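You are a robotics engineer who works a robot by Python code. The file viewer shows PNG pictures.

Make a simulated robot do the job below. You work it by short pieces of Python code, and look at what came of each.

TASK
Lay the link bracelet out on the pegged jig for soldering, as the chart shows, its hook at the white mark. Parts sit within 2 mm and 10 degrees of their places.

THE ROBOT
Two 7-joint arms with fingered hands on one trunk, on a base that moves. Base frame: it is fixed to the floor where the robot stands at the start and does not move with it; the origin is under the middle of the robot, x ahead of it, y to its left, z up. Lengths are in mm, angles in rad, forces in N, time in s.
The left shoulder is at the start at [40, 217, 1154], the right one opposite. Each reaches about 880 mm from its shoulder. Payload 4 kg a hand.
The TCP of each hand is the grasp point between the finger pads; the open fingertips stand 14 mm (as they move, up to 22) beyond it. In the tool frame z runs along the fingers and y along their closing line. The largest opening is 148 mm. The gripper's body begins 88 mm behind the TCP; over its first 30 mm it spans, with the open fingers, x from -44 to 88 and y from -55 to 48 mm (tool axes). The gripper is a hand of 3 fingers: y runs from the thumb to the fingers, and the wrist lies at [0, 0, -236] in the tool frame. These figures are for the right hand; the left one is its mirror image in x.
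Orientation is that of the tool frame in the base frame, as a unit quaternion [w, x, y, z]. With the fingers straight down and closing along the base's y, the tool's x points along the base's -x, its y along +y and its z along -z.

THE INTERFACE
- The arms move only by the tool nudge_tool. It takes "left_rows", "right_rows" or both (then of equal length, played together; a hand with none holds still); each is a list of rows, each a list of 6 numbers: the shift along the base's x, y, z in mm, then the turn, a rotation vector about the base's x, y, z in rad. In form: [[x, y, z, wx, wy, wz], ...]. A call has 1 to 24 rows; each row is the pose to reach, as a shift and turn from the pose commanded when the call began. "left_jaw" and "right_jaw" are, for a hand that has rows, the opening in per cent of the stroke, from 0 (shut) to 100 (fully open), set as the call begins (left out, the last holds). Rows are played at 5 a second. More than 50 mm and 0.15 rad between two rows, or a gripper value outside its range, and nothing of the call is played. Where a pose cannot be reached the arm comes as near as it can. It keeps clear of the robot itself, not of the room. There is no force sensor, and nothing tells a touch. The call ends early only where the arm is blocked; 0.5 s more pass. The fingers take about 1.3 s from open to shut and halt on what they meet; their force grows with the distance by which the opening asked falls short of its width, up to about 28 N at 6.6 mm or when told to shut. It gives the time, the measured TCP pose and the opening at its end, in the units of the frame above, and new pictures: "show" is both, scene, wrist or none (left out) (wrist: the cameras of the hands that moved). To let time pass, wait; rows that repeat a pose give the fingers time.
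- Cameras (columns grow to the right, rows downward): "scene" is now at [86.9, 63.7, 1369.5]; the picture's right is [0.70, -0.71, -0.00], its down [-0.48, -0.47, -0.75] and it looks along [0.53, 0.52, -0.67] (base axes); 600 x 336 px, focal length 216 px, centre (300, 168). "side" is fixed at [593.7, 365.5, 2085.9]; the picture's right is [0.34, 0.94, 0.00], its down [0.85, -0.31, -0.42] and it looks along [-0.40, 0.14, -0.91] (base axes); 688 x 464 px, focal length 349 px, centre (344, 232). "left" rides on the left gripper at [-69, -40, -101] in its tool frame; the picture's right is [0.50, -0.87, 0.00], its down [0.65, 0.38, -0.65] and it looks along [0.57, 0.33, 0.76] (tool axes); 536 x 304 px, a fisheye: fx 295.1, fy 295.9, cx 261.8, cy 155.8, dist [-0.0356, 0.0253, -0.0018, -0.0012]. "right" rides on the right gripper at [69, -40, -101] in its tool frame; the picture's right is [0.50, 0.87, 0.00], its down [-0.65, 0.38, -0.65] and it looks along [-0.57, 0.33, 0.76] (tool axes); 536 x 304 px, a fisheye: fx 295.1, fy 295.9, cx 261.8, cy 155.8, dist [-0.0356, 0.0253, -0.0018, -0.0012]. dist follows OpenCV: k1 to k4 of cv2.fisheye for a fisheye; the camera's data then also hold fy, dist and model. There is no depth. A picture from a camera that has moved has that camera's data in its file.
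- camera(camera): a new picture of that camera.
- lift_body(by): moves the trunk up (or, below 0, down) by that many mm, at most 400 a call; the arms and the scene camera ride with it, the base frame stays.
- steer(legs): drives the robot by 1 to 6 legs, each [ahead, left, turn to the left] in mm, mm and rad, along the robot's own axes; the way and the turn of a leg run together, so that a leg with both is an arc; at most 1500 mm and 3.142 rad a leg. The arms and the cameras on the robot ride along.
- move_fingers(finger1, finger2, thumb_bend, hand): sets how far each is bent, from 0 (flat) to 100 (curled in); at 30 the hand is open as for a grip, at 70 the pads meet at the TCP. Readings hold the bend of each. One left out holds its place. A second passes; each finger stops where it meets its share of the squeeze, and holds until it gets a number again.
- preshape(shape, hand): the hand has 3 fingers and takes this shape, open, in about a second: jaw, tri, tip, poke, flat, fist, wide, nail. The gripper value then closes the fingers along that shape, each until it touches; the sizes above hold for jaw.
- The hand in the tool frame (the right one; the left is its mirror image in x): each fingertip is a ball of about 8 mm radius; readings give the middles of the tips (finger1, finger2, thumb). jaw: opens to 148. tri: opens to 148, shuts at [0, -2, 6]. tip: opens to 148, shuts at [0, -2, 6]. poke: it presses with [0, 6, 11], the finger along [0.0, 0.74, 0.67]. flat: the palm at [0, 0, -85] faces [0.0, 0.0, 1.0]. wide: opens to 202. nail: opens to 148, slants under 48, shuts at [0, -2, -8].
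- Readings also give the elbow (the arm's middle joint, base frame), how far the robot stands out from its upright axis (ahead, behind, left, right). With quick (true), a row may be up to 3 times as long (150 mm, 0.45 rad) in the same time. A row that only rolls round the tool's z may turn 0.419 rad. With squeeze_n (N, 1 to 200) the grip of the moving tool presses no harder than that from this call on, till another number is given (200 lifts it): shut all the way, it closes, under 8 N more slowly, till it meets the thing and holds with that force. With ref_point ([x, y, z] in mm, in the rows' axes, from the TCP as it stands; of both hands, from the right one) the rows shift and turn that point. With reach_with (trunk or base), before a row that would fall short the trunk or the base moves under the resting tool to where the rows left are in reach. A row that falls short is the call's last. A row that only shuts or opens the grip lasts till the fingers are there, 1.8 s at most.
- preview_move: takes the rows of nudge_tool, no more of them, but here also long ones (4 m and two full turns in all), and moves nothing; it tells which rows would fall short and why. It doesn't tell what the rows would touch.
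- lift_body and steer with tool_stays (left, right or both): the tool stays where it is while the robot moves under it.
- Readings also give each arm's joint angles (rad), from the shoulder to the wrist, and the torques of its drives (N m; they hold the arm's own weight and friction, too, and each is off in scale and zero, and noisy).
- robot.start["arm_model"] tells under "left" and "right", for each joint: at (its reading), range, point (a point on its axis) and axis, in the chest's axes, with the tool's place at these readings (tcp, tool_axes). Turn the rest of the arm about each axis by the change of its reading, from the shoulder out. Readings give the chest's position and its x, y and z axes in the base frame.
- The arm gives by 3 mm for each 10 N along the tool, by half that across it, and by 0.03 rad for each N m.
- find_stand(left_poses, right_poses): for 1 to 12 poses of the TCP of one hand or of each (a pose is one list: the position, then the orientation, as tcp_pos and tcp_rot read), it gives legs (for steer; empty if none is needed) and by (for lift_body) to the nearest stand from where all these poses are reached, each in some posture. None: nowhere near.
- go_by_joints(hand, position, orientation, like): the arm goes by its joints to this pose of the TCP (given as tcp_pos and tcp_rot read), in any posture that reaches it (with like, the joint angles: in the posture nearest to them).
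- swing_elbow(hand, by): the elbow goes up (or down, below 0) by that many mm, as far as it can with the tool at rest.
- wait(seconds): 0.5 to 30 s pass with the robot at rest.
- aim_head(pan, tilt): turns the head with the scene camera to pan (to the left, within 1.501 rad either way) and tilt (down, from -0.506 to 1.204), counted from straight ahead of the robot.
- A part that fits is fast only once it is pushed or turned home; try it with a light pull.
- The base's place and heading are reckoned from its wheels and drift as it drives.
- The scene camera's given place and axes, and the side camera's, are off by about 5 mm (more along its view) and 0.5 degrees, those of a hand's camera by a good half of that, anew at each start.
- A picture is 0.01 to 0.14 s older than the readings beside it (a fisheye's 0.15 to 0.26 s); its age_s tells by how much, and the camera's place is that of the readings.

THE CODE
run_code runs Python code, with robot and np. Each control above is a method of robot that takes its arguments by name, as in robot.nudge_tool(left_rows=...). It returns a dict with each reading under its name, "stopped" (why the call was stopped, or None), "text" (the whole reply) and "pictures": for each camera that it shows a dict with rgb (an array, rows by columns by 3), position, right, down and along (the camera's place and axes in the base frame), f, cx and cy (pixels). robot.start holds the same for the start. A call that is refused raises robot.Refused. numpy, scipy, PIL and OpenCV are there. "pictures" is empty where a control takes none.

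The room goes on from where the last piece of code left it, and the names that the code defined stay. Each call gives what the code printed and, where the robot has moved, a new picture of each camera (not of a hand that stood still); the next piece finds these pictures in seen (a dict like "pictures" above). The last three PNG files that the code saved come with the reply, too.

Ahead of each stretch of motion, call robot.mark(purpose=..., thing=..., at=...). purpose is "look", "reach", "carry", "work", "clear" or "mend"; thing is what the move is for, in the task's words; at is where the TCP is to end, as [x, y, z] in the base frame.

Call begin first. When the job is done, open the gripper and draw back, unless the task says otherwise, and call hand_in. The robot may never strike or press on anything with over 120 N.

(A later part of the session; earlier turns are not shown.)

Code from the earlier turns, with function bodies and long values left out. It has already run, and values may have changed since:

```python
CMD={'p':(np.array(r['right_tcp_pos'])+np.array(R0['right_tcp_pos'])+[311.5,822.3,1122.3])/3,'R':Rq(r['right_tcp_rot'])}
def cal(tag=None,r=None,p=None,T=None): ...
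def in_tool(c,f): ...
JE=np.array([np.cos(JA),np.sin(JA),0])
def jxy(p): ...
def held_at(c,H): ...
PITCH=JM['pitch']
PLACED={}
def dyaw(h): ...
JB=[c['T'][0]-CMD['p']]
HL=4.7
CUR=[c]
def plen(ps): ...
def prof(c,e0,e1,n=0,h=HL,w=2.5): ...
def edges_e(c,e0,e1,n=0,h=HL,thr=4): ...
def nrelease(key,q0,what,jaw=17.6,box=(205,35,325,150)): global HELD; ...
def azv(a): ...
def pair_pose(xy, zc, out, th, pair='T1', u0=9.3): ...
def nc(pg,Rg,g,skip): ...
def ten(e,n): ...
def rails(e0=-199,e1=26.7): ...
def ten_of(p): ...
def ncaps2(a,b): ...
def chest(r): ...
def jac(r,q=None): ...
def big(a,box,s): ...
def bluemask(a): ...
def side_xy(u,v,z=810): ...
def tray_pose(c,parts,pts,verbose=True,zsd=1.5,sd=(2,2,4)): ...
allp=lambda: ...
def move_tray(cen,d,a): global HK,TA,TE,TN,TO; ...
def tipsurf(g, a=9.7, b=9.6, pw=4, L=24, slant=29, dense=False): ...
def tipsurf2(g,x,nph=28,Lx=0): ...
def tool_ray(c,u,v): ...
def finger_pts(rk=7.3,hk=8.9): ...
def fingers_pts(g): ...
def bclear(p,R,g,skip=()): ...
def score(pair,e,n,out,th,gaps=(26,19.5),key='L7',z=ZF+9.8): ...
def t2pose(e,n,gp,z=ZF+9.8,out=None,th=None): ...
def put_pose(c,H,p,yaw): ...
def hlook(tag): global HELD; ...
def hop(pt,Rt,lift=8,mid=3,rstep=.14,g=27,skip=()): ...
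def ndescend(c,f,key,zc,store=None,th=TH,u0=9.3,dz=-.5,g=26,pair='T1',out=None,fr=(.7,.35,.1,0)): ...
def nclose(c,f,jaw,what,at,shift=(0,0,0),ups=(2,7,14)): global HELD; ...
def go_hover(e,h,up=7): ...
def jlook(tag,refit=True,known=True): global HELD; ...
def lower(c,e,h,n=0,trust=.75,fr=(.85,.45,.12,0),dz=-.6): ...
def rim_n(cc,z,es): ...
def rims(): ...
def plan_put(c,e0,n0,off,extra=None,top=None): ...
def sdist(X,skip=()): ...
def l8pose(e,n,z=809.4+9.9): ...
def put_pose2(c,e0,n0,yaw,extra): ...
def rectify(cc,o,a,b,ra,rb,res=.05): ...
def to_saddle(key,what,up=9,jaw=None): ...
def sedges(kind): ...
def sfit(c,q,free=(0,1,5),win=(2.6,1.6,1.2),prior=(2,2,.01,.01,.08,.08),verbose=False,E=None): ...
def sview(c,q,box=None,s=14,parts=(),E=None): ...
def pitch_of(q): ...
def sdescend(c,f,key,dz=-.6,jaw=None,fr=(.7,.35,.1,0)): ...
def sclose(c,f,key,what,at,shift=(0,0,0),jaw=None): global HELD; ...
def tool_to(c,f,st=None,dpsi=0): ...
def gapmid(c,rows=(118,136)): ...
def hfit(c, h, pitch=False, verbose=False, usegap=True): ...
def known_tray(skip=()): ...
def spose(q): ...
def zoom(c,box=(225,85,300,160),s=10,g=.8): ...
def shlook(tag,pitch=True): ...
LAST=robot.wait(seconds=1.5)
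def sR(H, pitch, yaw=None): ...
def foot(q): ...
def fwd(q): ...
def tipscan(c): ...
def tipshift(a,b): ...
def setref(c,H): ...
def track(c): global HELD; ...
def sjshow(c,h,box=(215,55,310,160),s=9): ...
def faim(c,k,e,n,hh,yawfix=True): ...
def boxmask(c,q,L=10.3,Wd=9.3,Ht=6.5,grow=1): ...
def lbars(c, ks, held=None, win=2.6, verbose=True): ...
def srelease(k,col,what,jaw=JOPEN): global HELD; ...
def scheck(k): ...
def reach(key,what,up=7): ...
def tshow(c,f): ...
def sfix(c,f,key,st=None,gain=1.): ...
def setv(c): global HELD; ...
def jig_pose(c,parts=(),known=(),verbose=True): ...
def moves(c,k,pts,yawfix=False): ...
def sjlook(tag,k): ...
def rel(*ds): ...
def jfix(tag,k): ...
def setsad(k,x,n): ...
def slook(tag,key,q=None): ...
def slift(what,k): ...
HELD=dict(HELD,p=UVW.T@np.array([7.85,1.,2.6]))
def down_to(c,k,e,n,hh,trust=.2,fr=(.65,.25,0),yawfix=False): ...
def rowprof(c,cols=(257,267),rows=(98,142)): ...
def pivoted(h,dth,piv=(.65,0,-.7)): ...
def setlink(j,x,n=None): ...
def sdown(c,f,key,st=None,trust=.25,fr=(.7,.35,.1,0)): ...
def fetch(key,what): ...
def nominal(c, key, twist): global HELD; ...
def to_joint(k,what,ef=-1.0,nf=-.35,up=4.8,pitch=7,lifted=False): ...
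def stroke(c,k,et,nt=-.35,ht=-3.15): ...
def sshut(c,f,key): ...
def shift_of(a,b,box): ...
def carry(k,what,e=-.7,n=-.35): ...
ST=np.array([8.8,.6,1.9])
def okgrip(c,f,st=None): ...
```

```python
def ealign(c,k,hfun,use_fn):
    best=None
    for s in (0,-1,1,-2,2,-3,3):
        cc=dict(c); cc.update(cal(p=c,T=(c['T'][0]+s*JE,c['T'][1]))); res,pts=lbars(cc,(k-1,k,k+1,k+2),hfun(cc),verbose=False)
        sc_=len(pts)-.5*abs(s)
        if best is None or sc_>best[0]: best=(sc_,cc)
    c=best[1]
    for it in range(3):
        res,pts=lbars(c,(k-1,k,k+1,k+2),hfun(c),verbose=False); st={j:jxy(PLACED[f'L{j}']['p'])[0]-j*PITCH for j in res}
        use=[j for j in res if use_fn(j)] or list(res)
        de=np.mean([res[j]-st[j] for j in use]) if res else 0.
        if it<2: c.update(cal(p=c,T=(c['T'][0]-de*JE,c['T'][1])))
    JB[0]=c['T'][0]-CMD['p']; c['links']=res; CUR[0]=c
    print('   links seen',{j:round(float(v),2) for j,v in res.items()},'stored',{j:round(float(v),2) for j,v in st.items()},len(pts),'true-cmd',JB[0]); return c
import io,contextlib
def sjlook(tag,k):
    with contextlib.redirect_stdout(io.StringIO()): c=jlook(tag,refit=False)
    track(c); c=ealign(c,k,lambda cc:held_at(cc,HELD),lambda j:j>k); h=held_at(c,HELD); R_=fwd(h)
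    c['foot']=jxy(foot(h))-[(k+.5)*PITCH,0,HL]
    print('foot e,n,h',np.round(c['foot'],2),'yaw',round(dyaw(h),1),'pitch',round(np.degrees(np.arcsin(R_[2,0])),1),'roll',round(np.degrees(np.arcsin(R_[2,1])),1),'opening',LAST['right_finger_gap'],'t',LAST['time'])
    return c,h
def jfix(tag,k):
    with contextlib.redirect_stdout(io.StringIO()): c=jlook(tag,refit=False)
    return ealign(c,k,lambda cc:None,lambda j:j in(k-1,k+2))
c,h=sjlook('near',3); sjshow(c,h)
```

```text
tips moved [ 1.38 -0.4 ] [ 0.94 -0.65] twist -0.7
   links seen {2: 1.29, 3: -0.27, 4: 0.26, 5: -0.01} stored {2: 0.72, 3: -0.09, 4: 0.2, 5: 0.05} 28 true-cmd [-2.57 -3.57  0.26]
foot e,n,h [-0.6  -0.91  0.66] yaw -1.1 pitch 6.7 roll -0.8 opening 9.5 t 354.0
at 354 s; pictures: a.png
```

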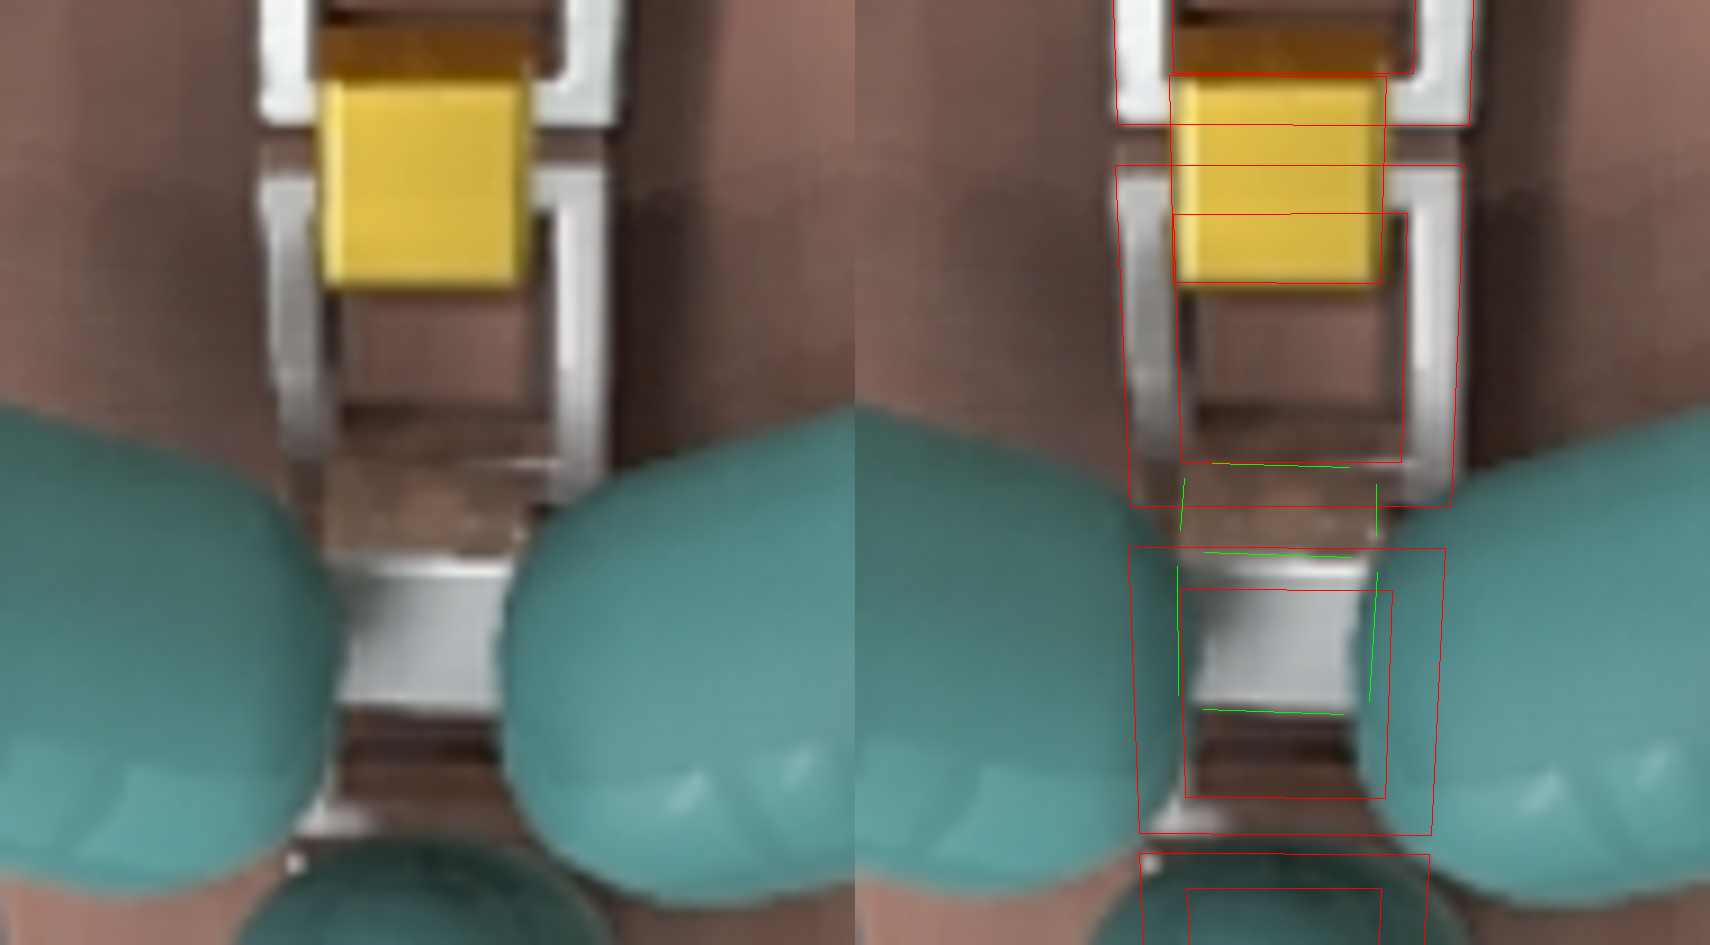

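```python
rel((0,.5,-.2),(0,.5,-1.5))
c,h=sjlook('in',3); sjshow(c,h)
```

```text
tips moved [ 1.31 -0.38] [ 0.95 -0.68] twist -0.8
   links seen {2: 1.79, 3: -0.4, 4: 0.38, 5: -0.13} stored {2: 0.72, 3: -0.09, 4: 0.2, 5: 0.05} 26 true-cmd [-2.48 -3.35  0.84]
foot e,n,h [-0.4  -0.34 -0.26] yaw -1.0 pitch 6.7 roll -0.7 opening 9.5 t 354.5
at 354 s; pictures: scene, side, a.png
```

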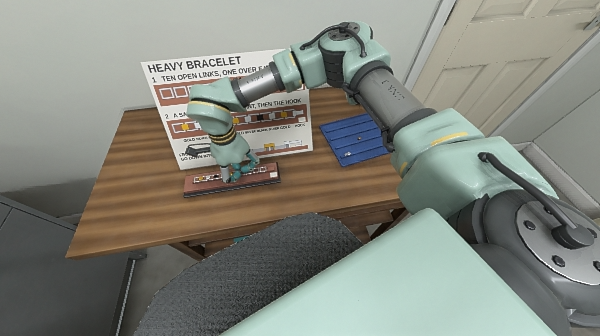

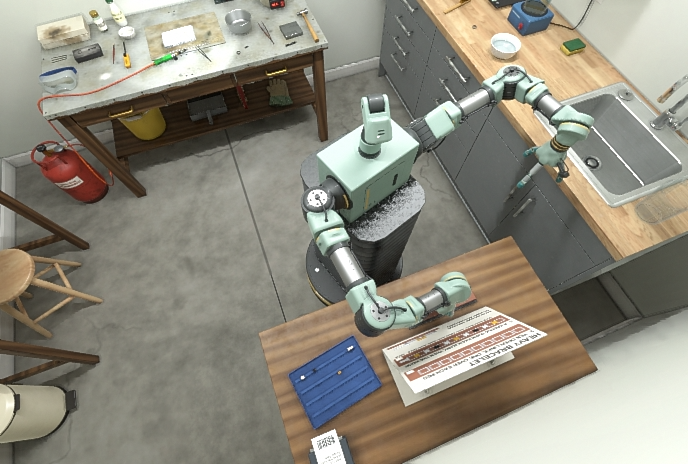

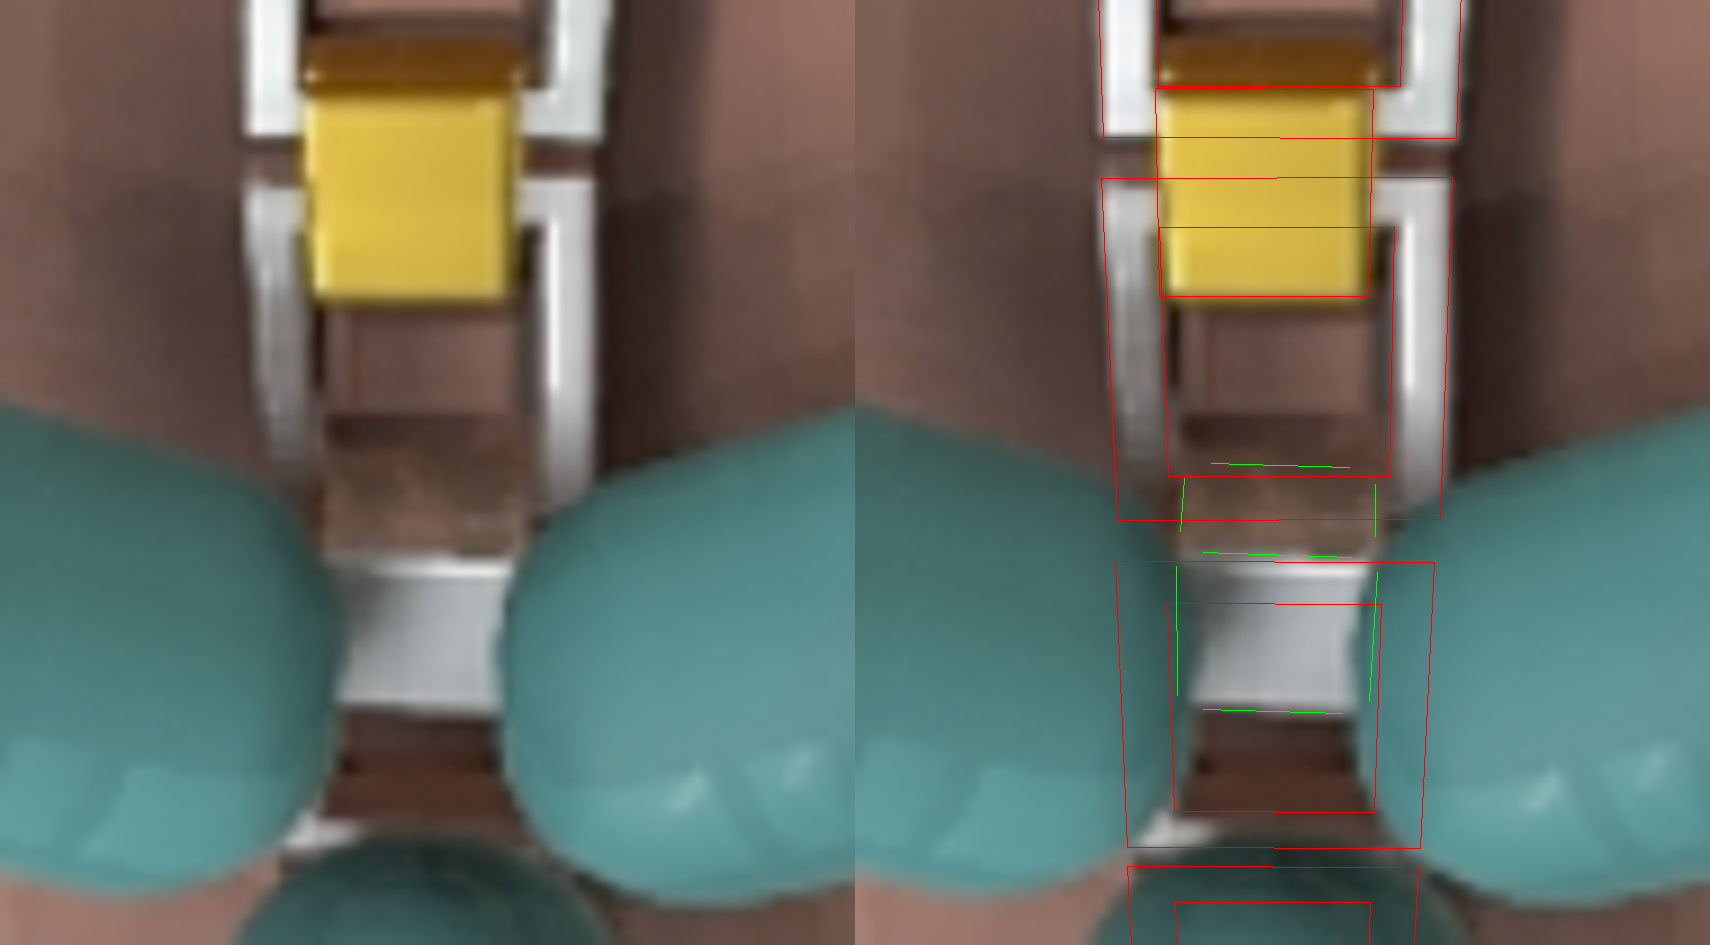

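```python
rel((.5,0,-.3),(1.0,0,-.6),(1.05,0,-1.8),(1.0,0,-3.1))
c,h=sjlook('seat',3); sjshow(c,h)
```

```text
tips moved [ 1.67 -0.22] [ 1.02 -0.73] twist -1.3
   links seen {3: 0.04, 4: 0.22, 5: 0.03} stored {3: -0.09, 4: 0.2, 5: 0.05} 19 true-cmd [-2.96 -4.14  1.31]
foot e,n,h [-0.18 -0.77 -2.88] yaw -0.6 pitch 6.7 roll -0.5 opening 9.5 t 355.4
at 356 s; pictures: scene, side, a.png
```

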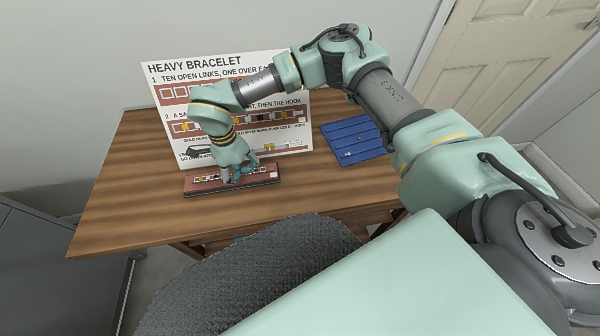

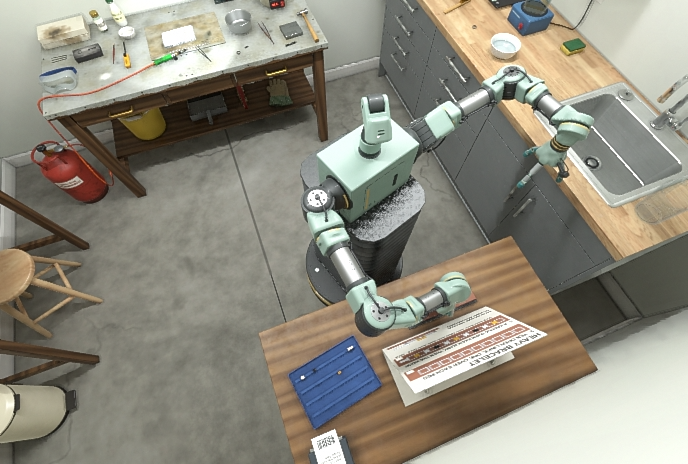

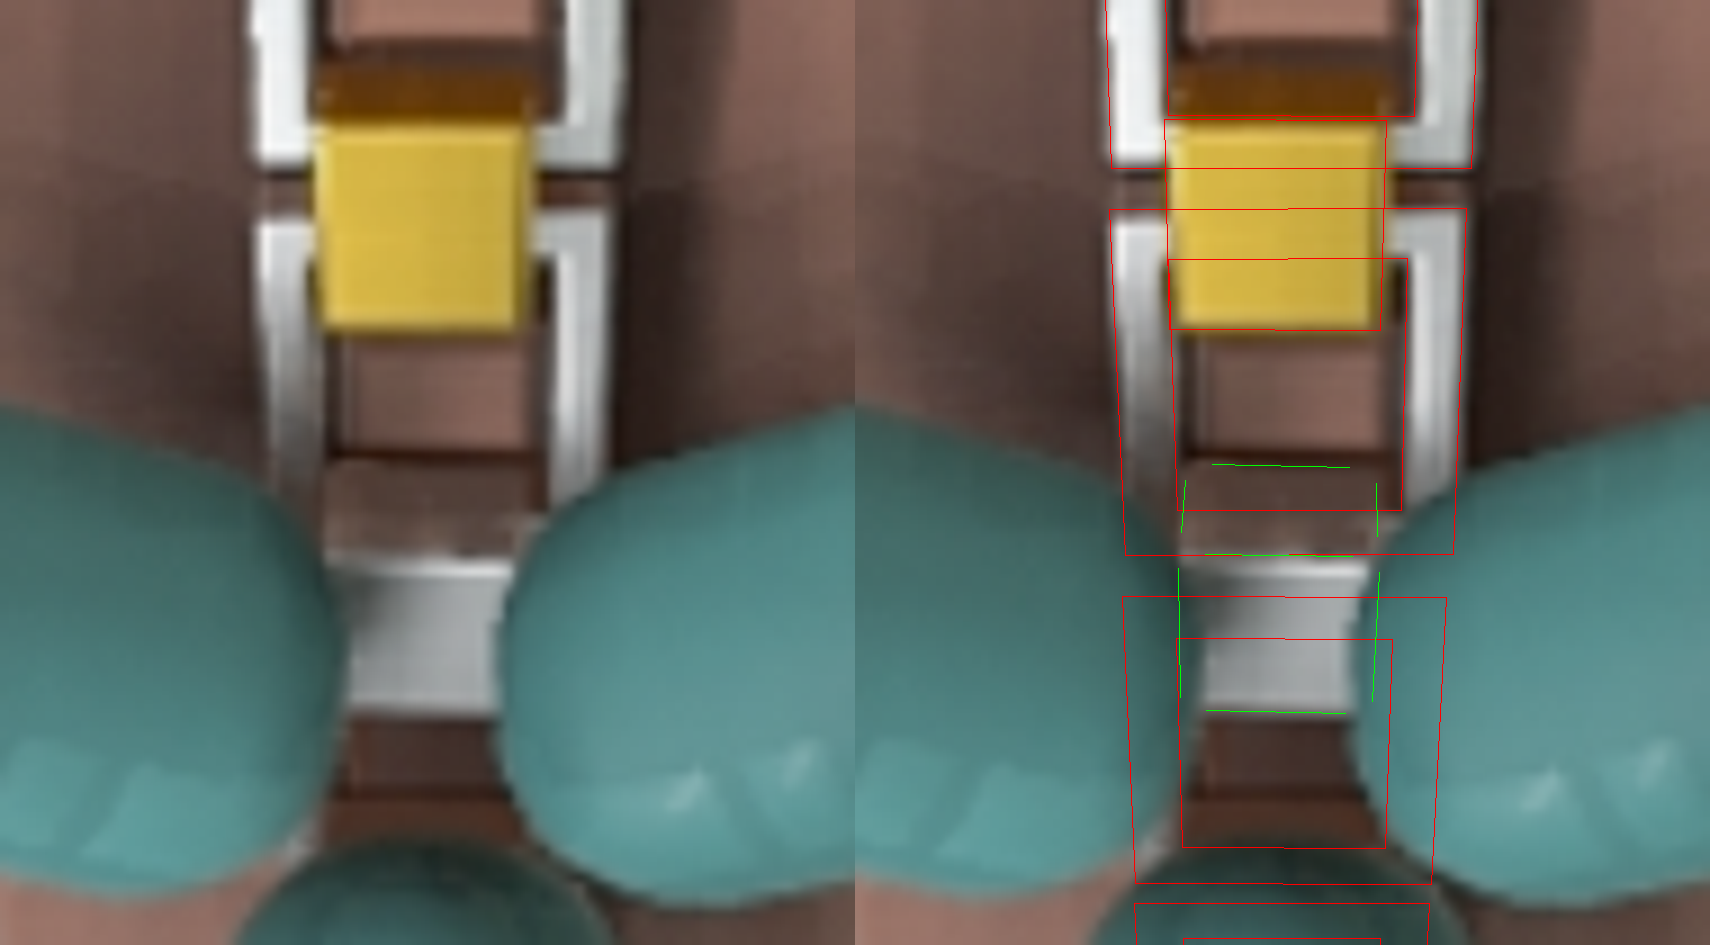

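```python
c,g=srelease(3,'silver','silver saddle on its joint')
```

```text
links seen {2: 0.58, 3: 0.64, 4: 0.25, 5: 0.19} stored {2: 0.72, 3: -0.09, 4: 0.2, 5: 0.05} 51 true-cmd [-2.91 -4.01  1.35]
   edges {0: (7, 0.06), 1: (7, 0.73), 2: (7, -0.51), 3: (4, 0.13), 4: (6, -0.08)}
saddle 3 at [ 0.03 -0.74  8.  ] yaw 1.0 rms 0.5
at 357 s; pictures: scene, right, side, a.png
```

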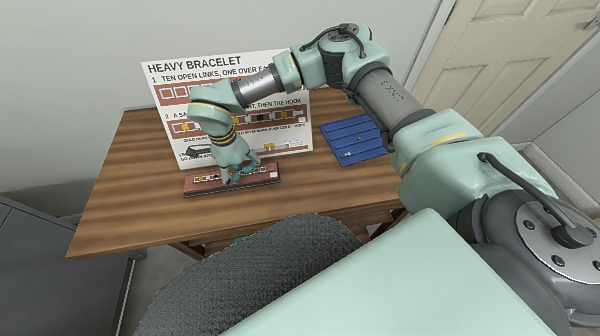

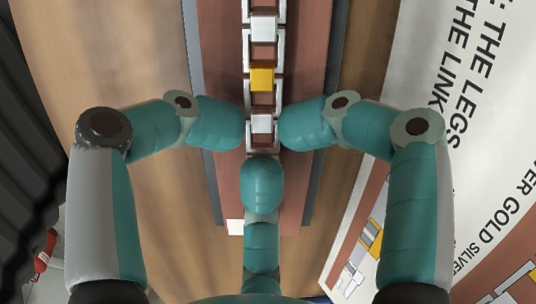

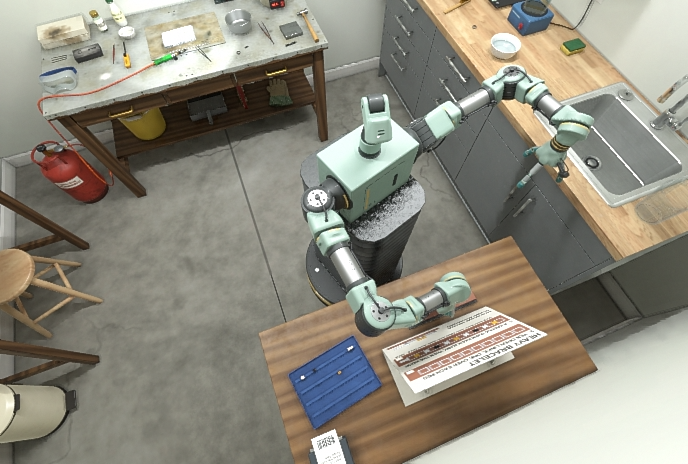

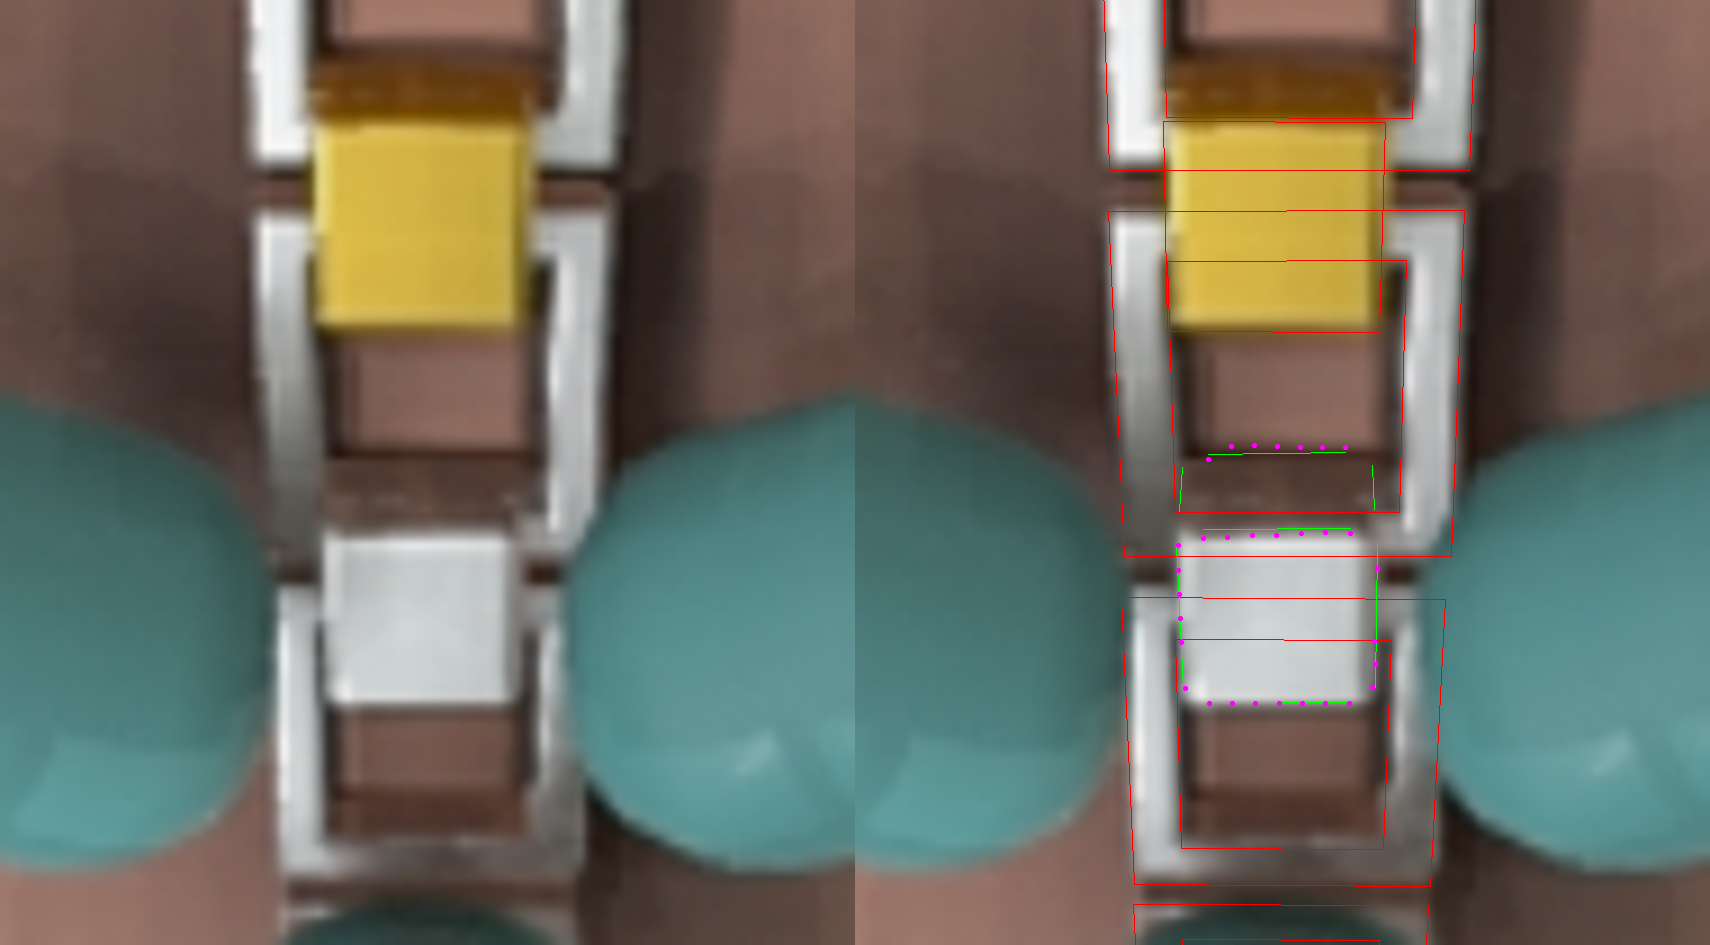

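```python
setlink(4,.15); setlink(3,.55); setsad(3,-.05,-.72)
c,f=fetch('B2','black saddle')
```

```text
16 rows, chart clear 31 30 (455, 505, (0.1, 0.9))
t 361.1 tcp [491.9, 296.9, 823.1] err [-0.23 -1.75  0.39] rot err(mrad) [-5. -2. -7.] gap 16.8 stopped None
(pictures until still: 12 )
saddle [-133.49  -39.62  816.  ] de -0.56 yaw 0.8 in tool [ 9.55 -0.09  7.97] rms 0.56 32 true-cmd [ 0.6  -0.33  2.57] read-cmd [-0.23 -1.75  0.39]
step [-0.34 -0.06 -7.05]
saddle [-133.5   -39.71  816.  ] de -1.34 yaw -0.7 in tool [7.97 0.48 3.03] rms 0.33 41 true-cmd [0.14 0.43 4.5 ] read-cmd [-0.89 -1.49  1.84]
fix [ 0.06 -0.8  -1.  ]
(pictures until still: 6 )
saddle [-133.5   -39.57  816.  ] de -0.91 yaw 1.4 in tool [7.98 0.13 1.94] rms 0.32 41 true-cmd [0.62 1.15 4.42] read-cmd [-0.04 -0.49  1.54]
t 363.5 tcp [492.3, 296.8, 815.9] err [ 0.46 -0.99  1.24] rot err(mrad) [-5. -2. -7.] gap 9.5 stopped None
(pictures until still: 5 )
tray fix [-0.23 -0.04 -1.03 -0.45 -1.05  5.28] sd [0.39 1.97 0.33] edges 33 pts 0 rms 0.77
   edges {0: (7, -0.46), 1: (5, -0.32), 2: (7, 0.37), 3: (1, -0.6), 4: (1, 0.5)}
before [7.98 0.13 1.94] held uvw [7.14 0.76 1.03] yaw -4.7 rms 0.45 gap [251.4 270. ] 9.5 vs first grip [[0.8, -0.8], [-0.39, 1.35]]
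twist 3.1
uvw [7.14 0.71 1.03]
at 364 s; pictures: scene, right, side, a.png
```

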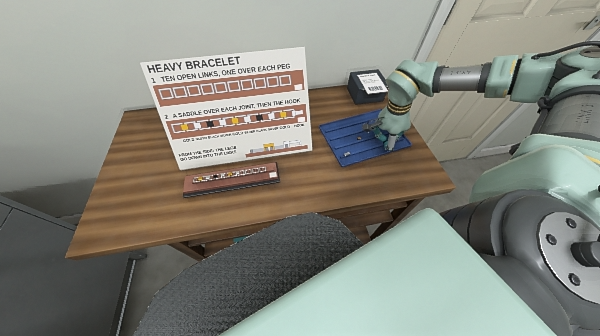

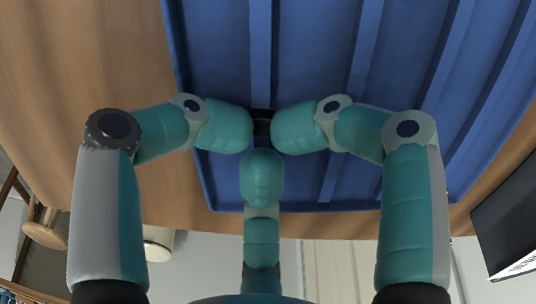

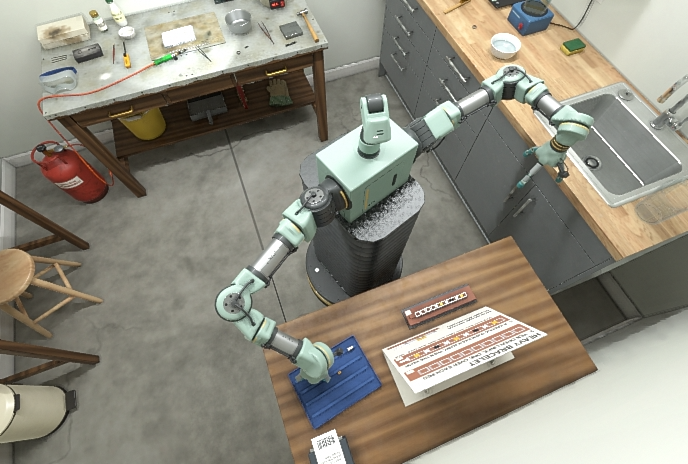

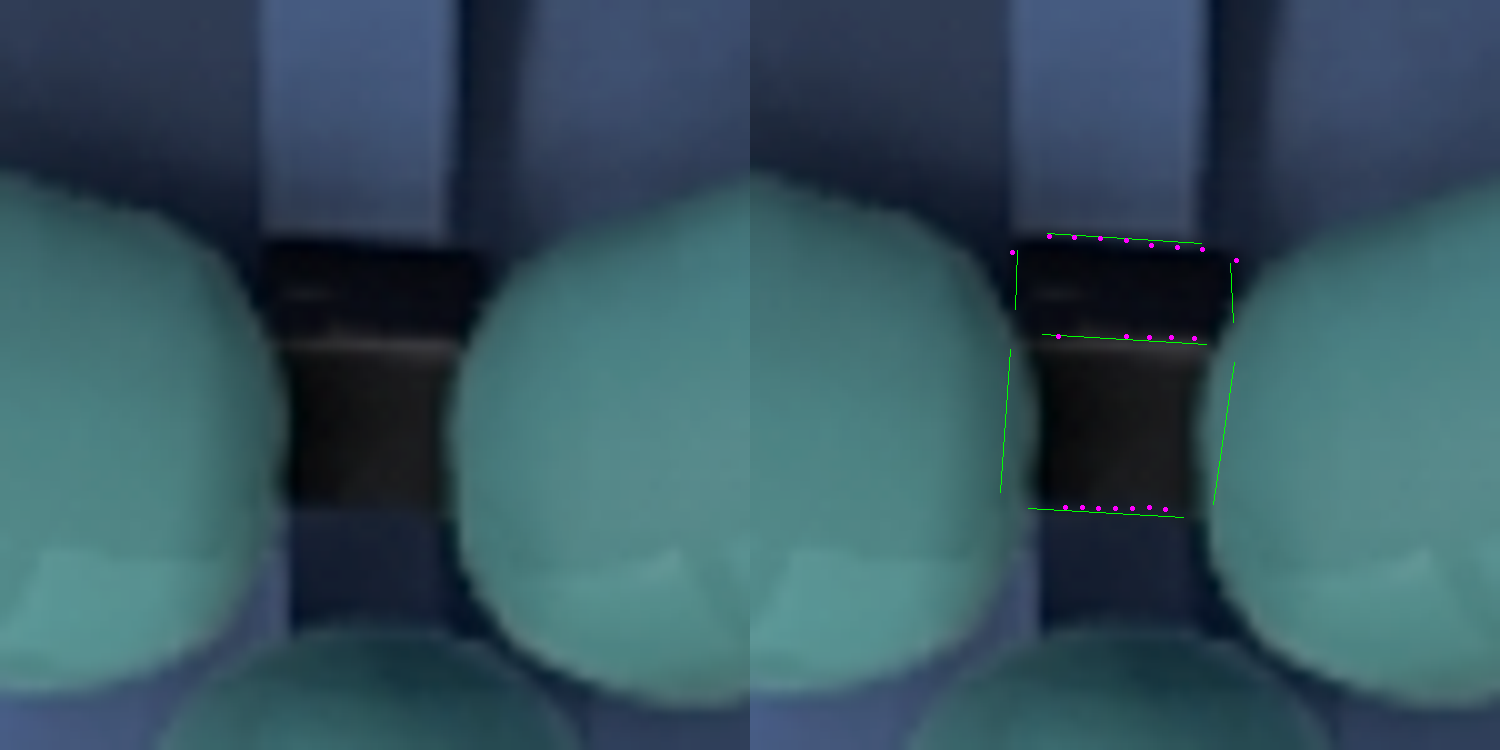

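```python
nominal(c,'B2',2.3); JD=np.array([-2.4,-3.9,1.1])
c,h=carry(2,'black saddle to its joint',e=-.45,n=-.5)
```

```text
15 rows, chart clear 30 30 (455, 505, (0.05, 0.9))
t 367.5 tcp [432.8, 754.7, 839.4] err [-1.91 -1.87  0.76] rot err(mrad) [-6. -3. -4.] gap 9.6 stopped None
   tips moved [-0.1   0.26] [ 0.71 -0.34] twist -1.6
   links seen {1: -0.12, 2: 0.53, 3: 0.29, 4: 0.41} stored {1: 0.46, 2: 0.72, 3: 0.55, 4: 0.15} 50 true-cmd [-2.95 -3.19  0.44]
foot e,n,h [-0.31 -0.71  4.08] yaw -0.7 pitch 6.7 roll -0.6 opening 9.6 t 367.5
step e,n,h [ 0.48 -0.24 -3.39]
   tips moved [-0.14  0.24] [ 0.76 -0.34] twist -1.5
   links seen {1: 1.21, 2: 0.69, 3: 0.57, 4: 0.13} stored {1: 0.46, 2: 0.72, 3: 0.55, 4: 0.15} 34 true-cmd [-1.68 -3.78  2.03]
foot e,n,h [-0.46  0.3   2.27] yaw -0.8 pitch 6.7 roll -0.6 opening 9.6 t 368.3
at 368 s; pictures: scene, right, side, a.png
```

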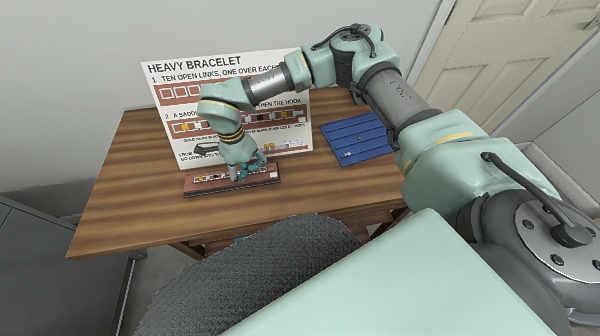

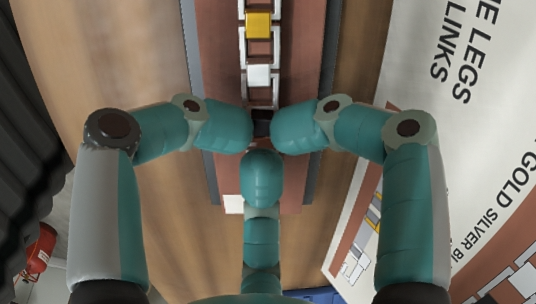

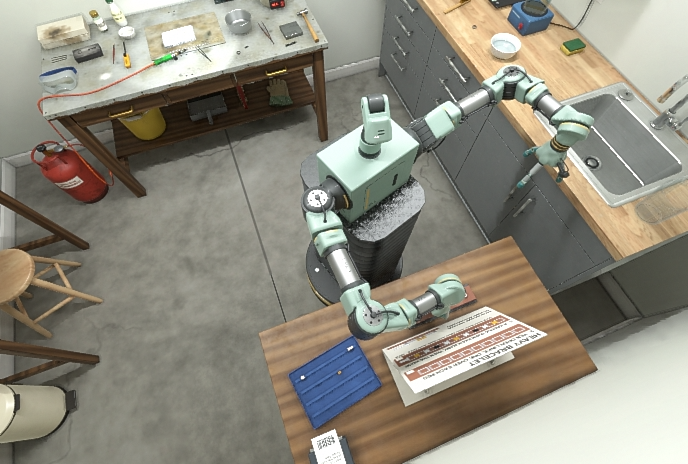

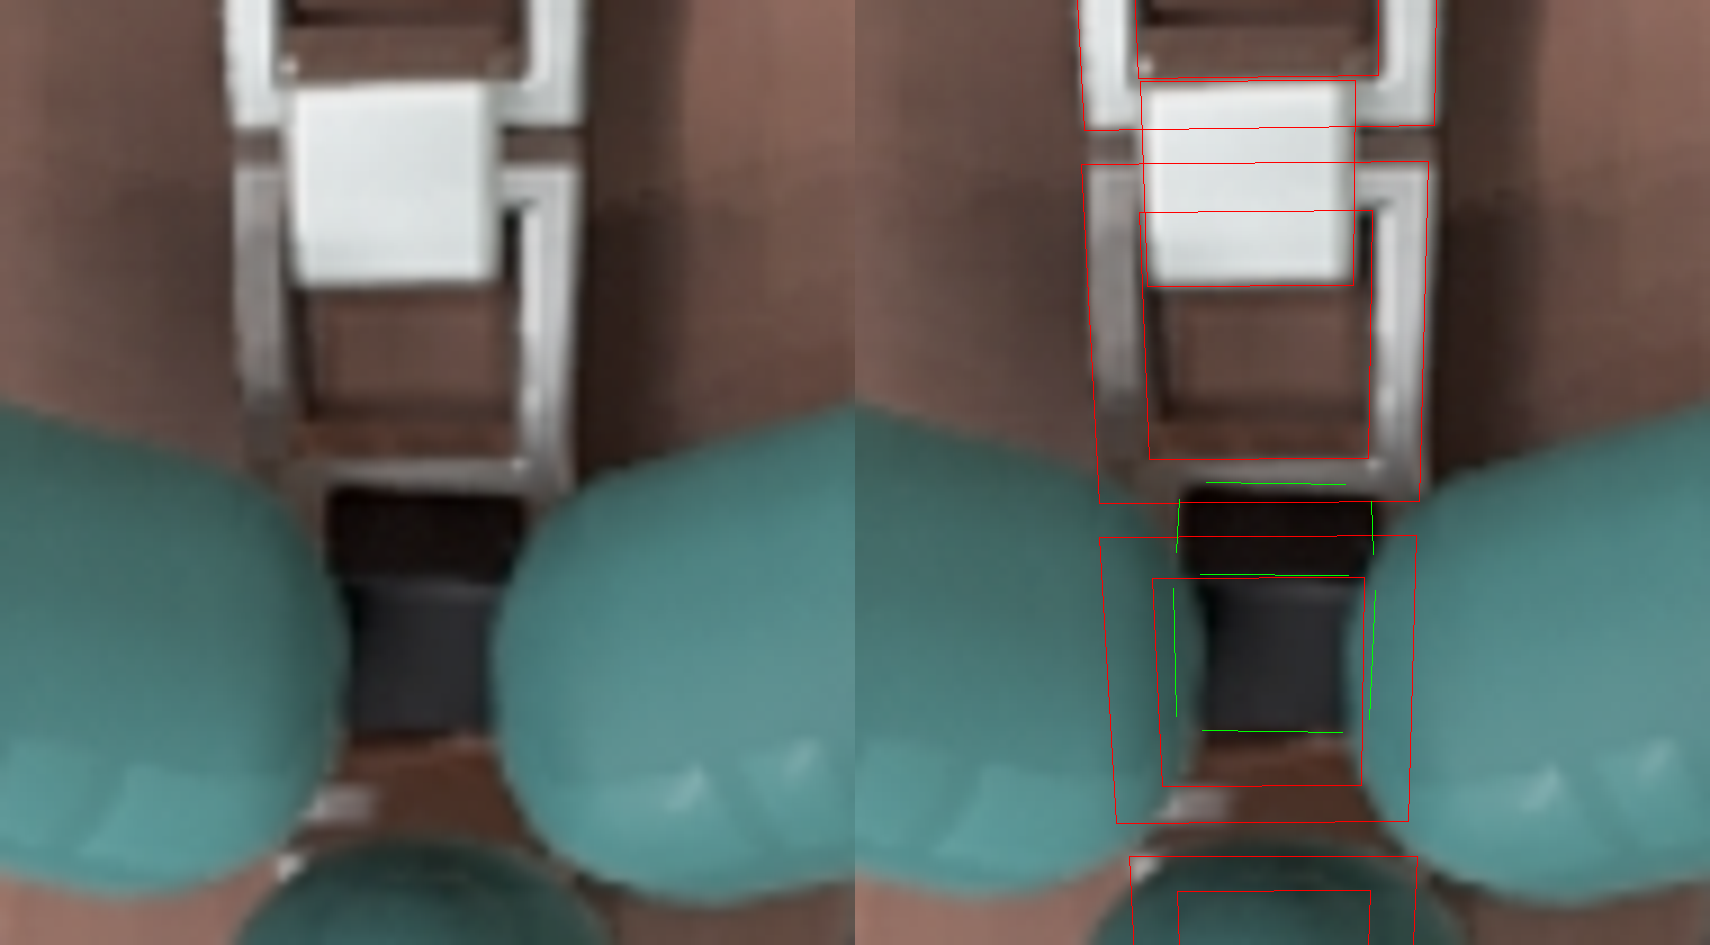

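```python
rel((.15,-.5,-.7),(.2,-.5,-1.8))
c,h=sjlook('in',2); sjshow(c,h)
```

```text
tips moved [-0.2   0.26] [ 0.66 -0.34] twist -1.6
   links seen {2: 0.26, 3: 0.54, 4: 0.16} stored {2: 0.72, 3: 0.55, 4: 0.15} 20 true-cmd [-1.51 -2.86  1.45]
foot e,n,h [ 0.66 -0.02 -0.1 ] yaw -0.7 pitch 6.6 roll -0.8 opening 9.6 t 369.0
at 369 s; pictures: scene, side, a.png
```

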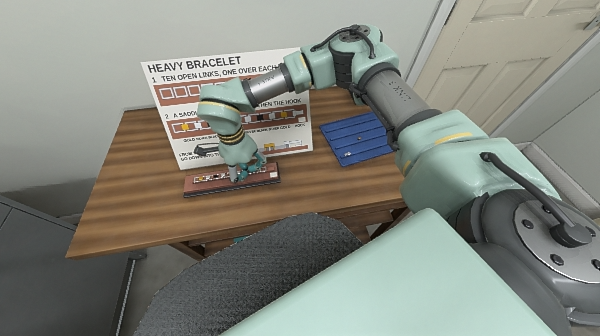

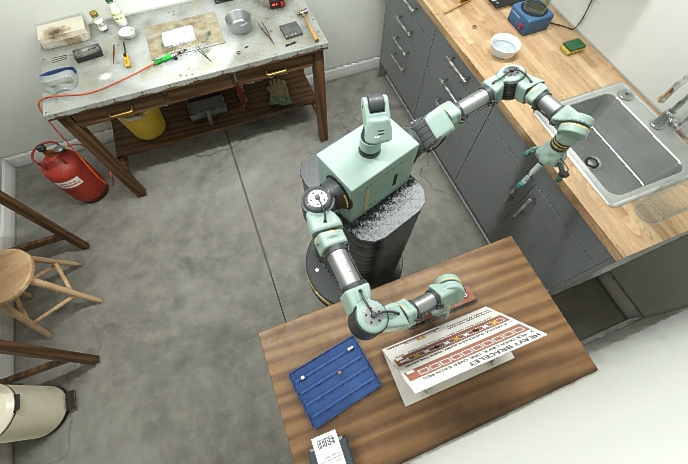

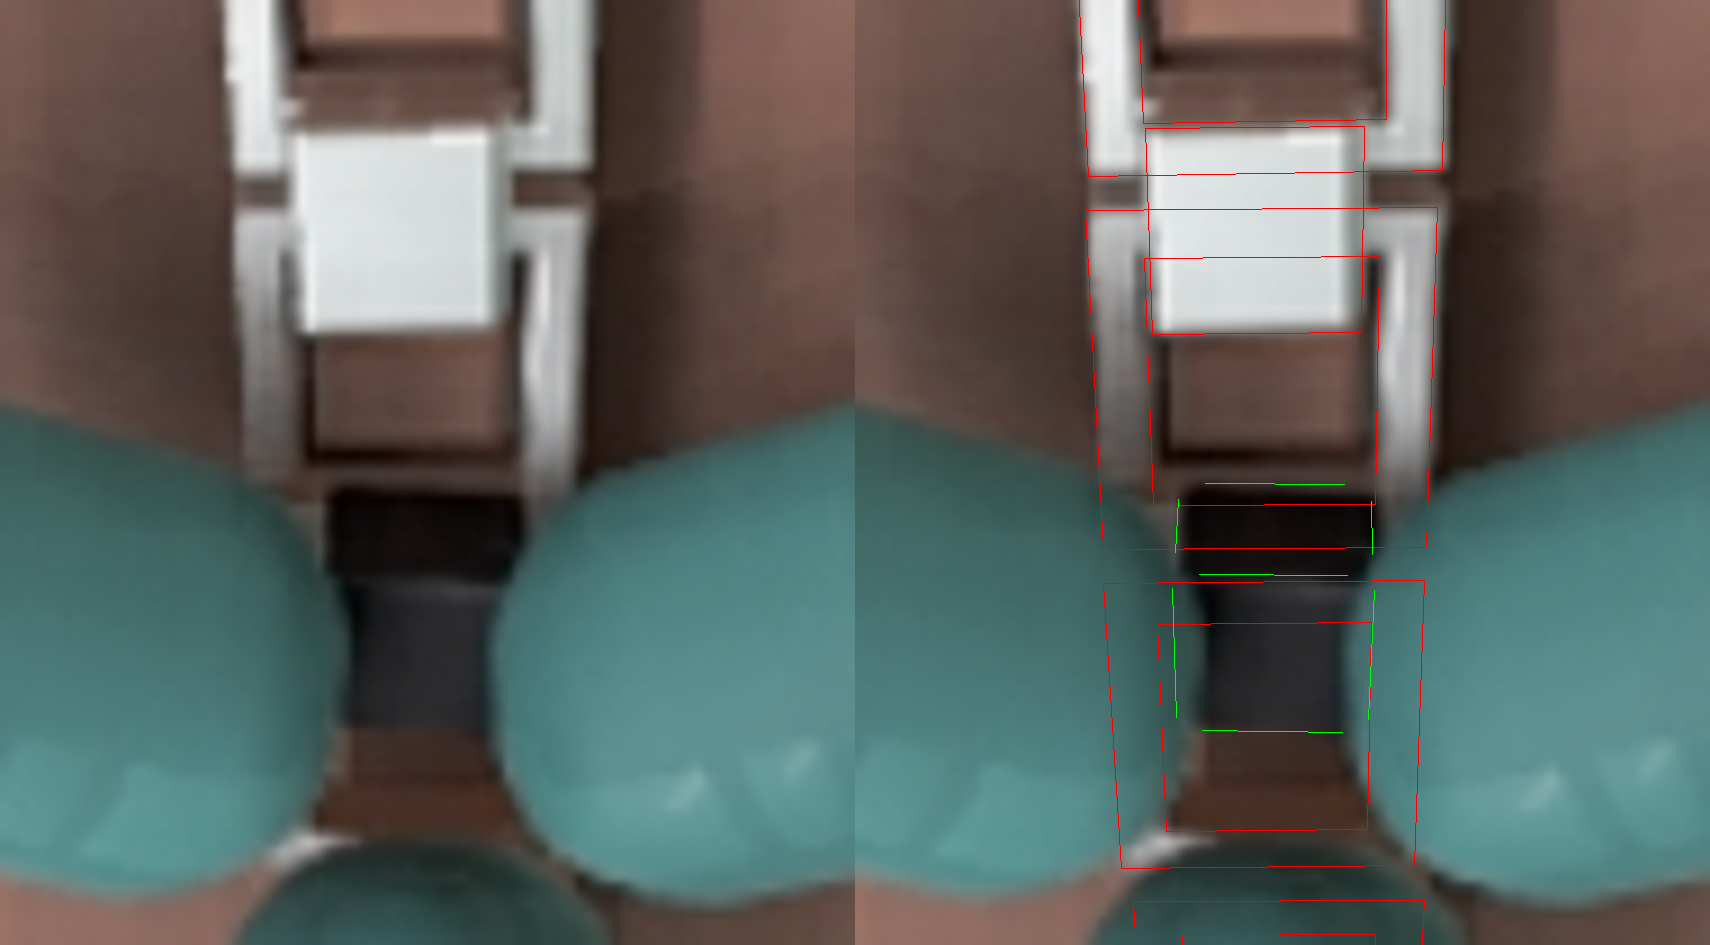

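```python
rel((.2,-.35,-.3),(.35,-.4,-1.3),(.35,-.4,-2.3),(.3,-.4,-3.1))
c,h=sjlook('seat',2); sjshow(c,h)
```

```text
tips moved [-0.3   0.35] [ 0.96 -0.09] twist -1.1
   links seen {3: 0.39, 4: 0.31} stored {3: 0.55, 4: 0.15} 10 true-cmd [-1.81 -2.83  1.08]
foot e,n,h [ 0.96 -0.69 -3.5 ] yaw -1.0 pitch 6.8 roll -0.9 opening 9.6 t 370.2
at 370 s; pictures: scene, right, side, a.png
```

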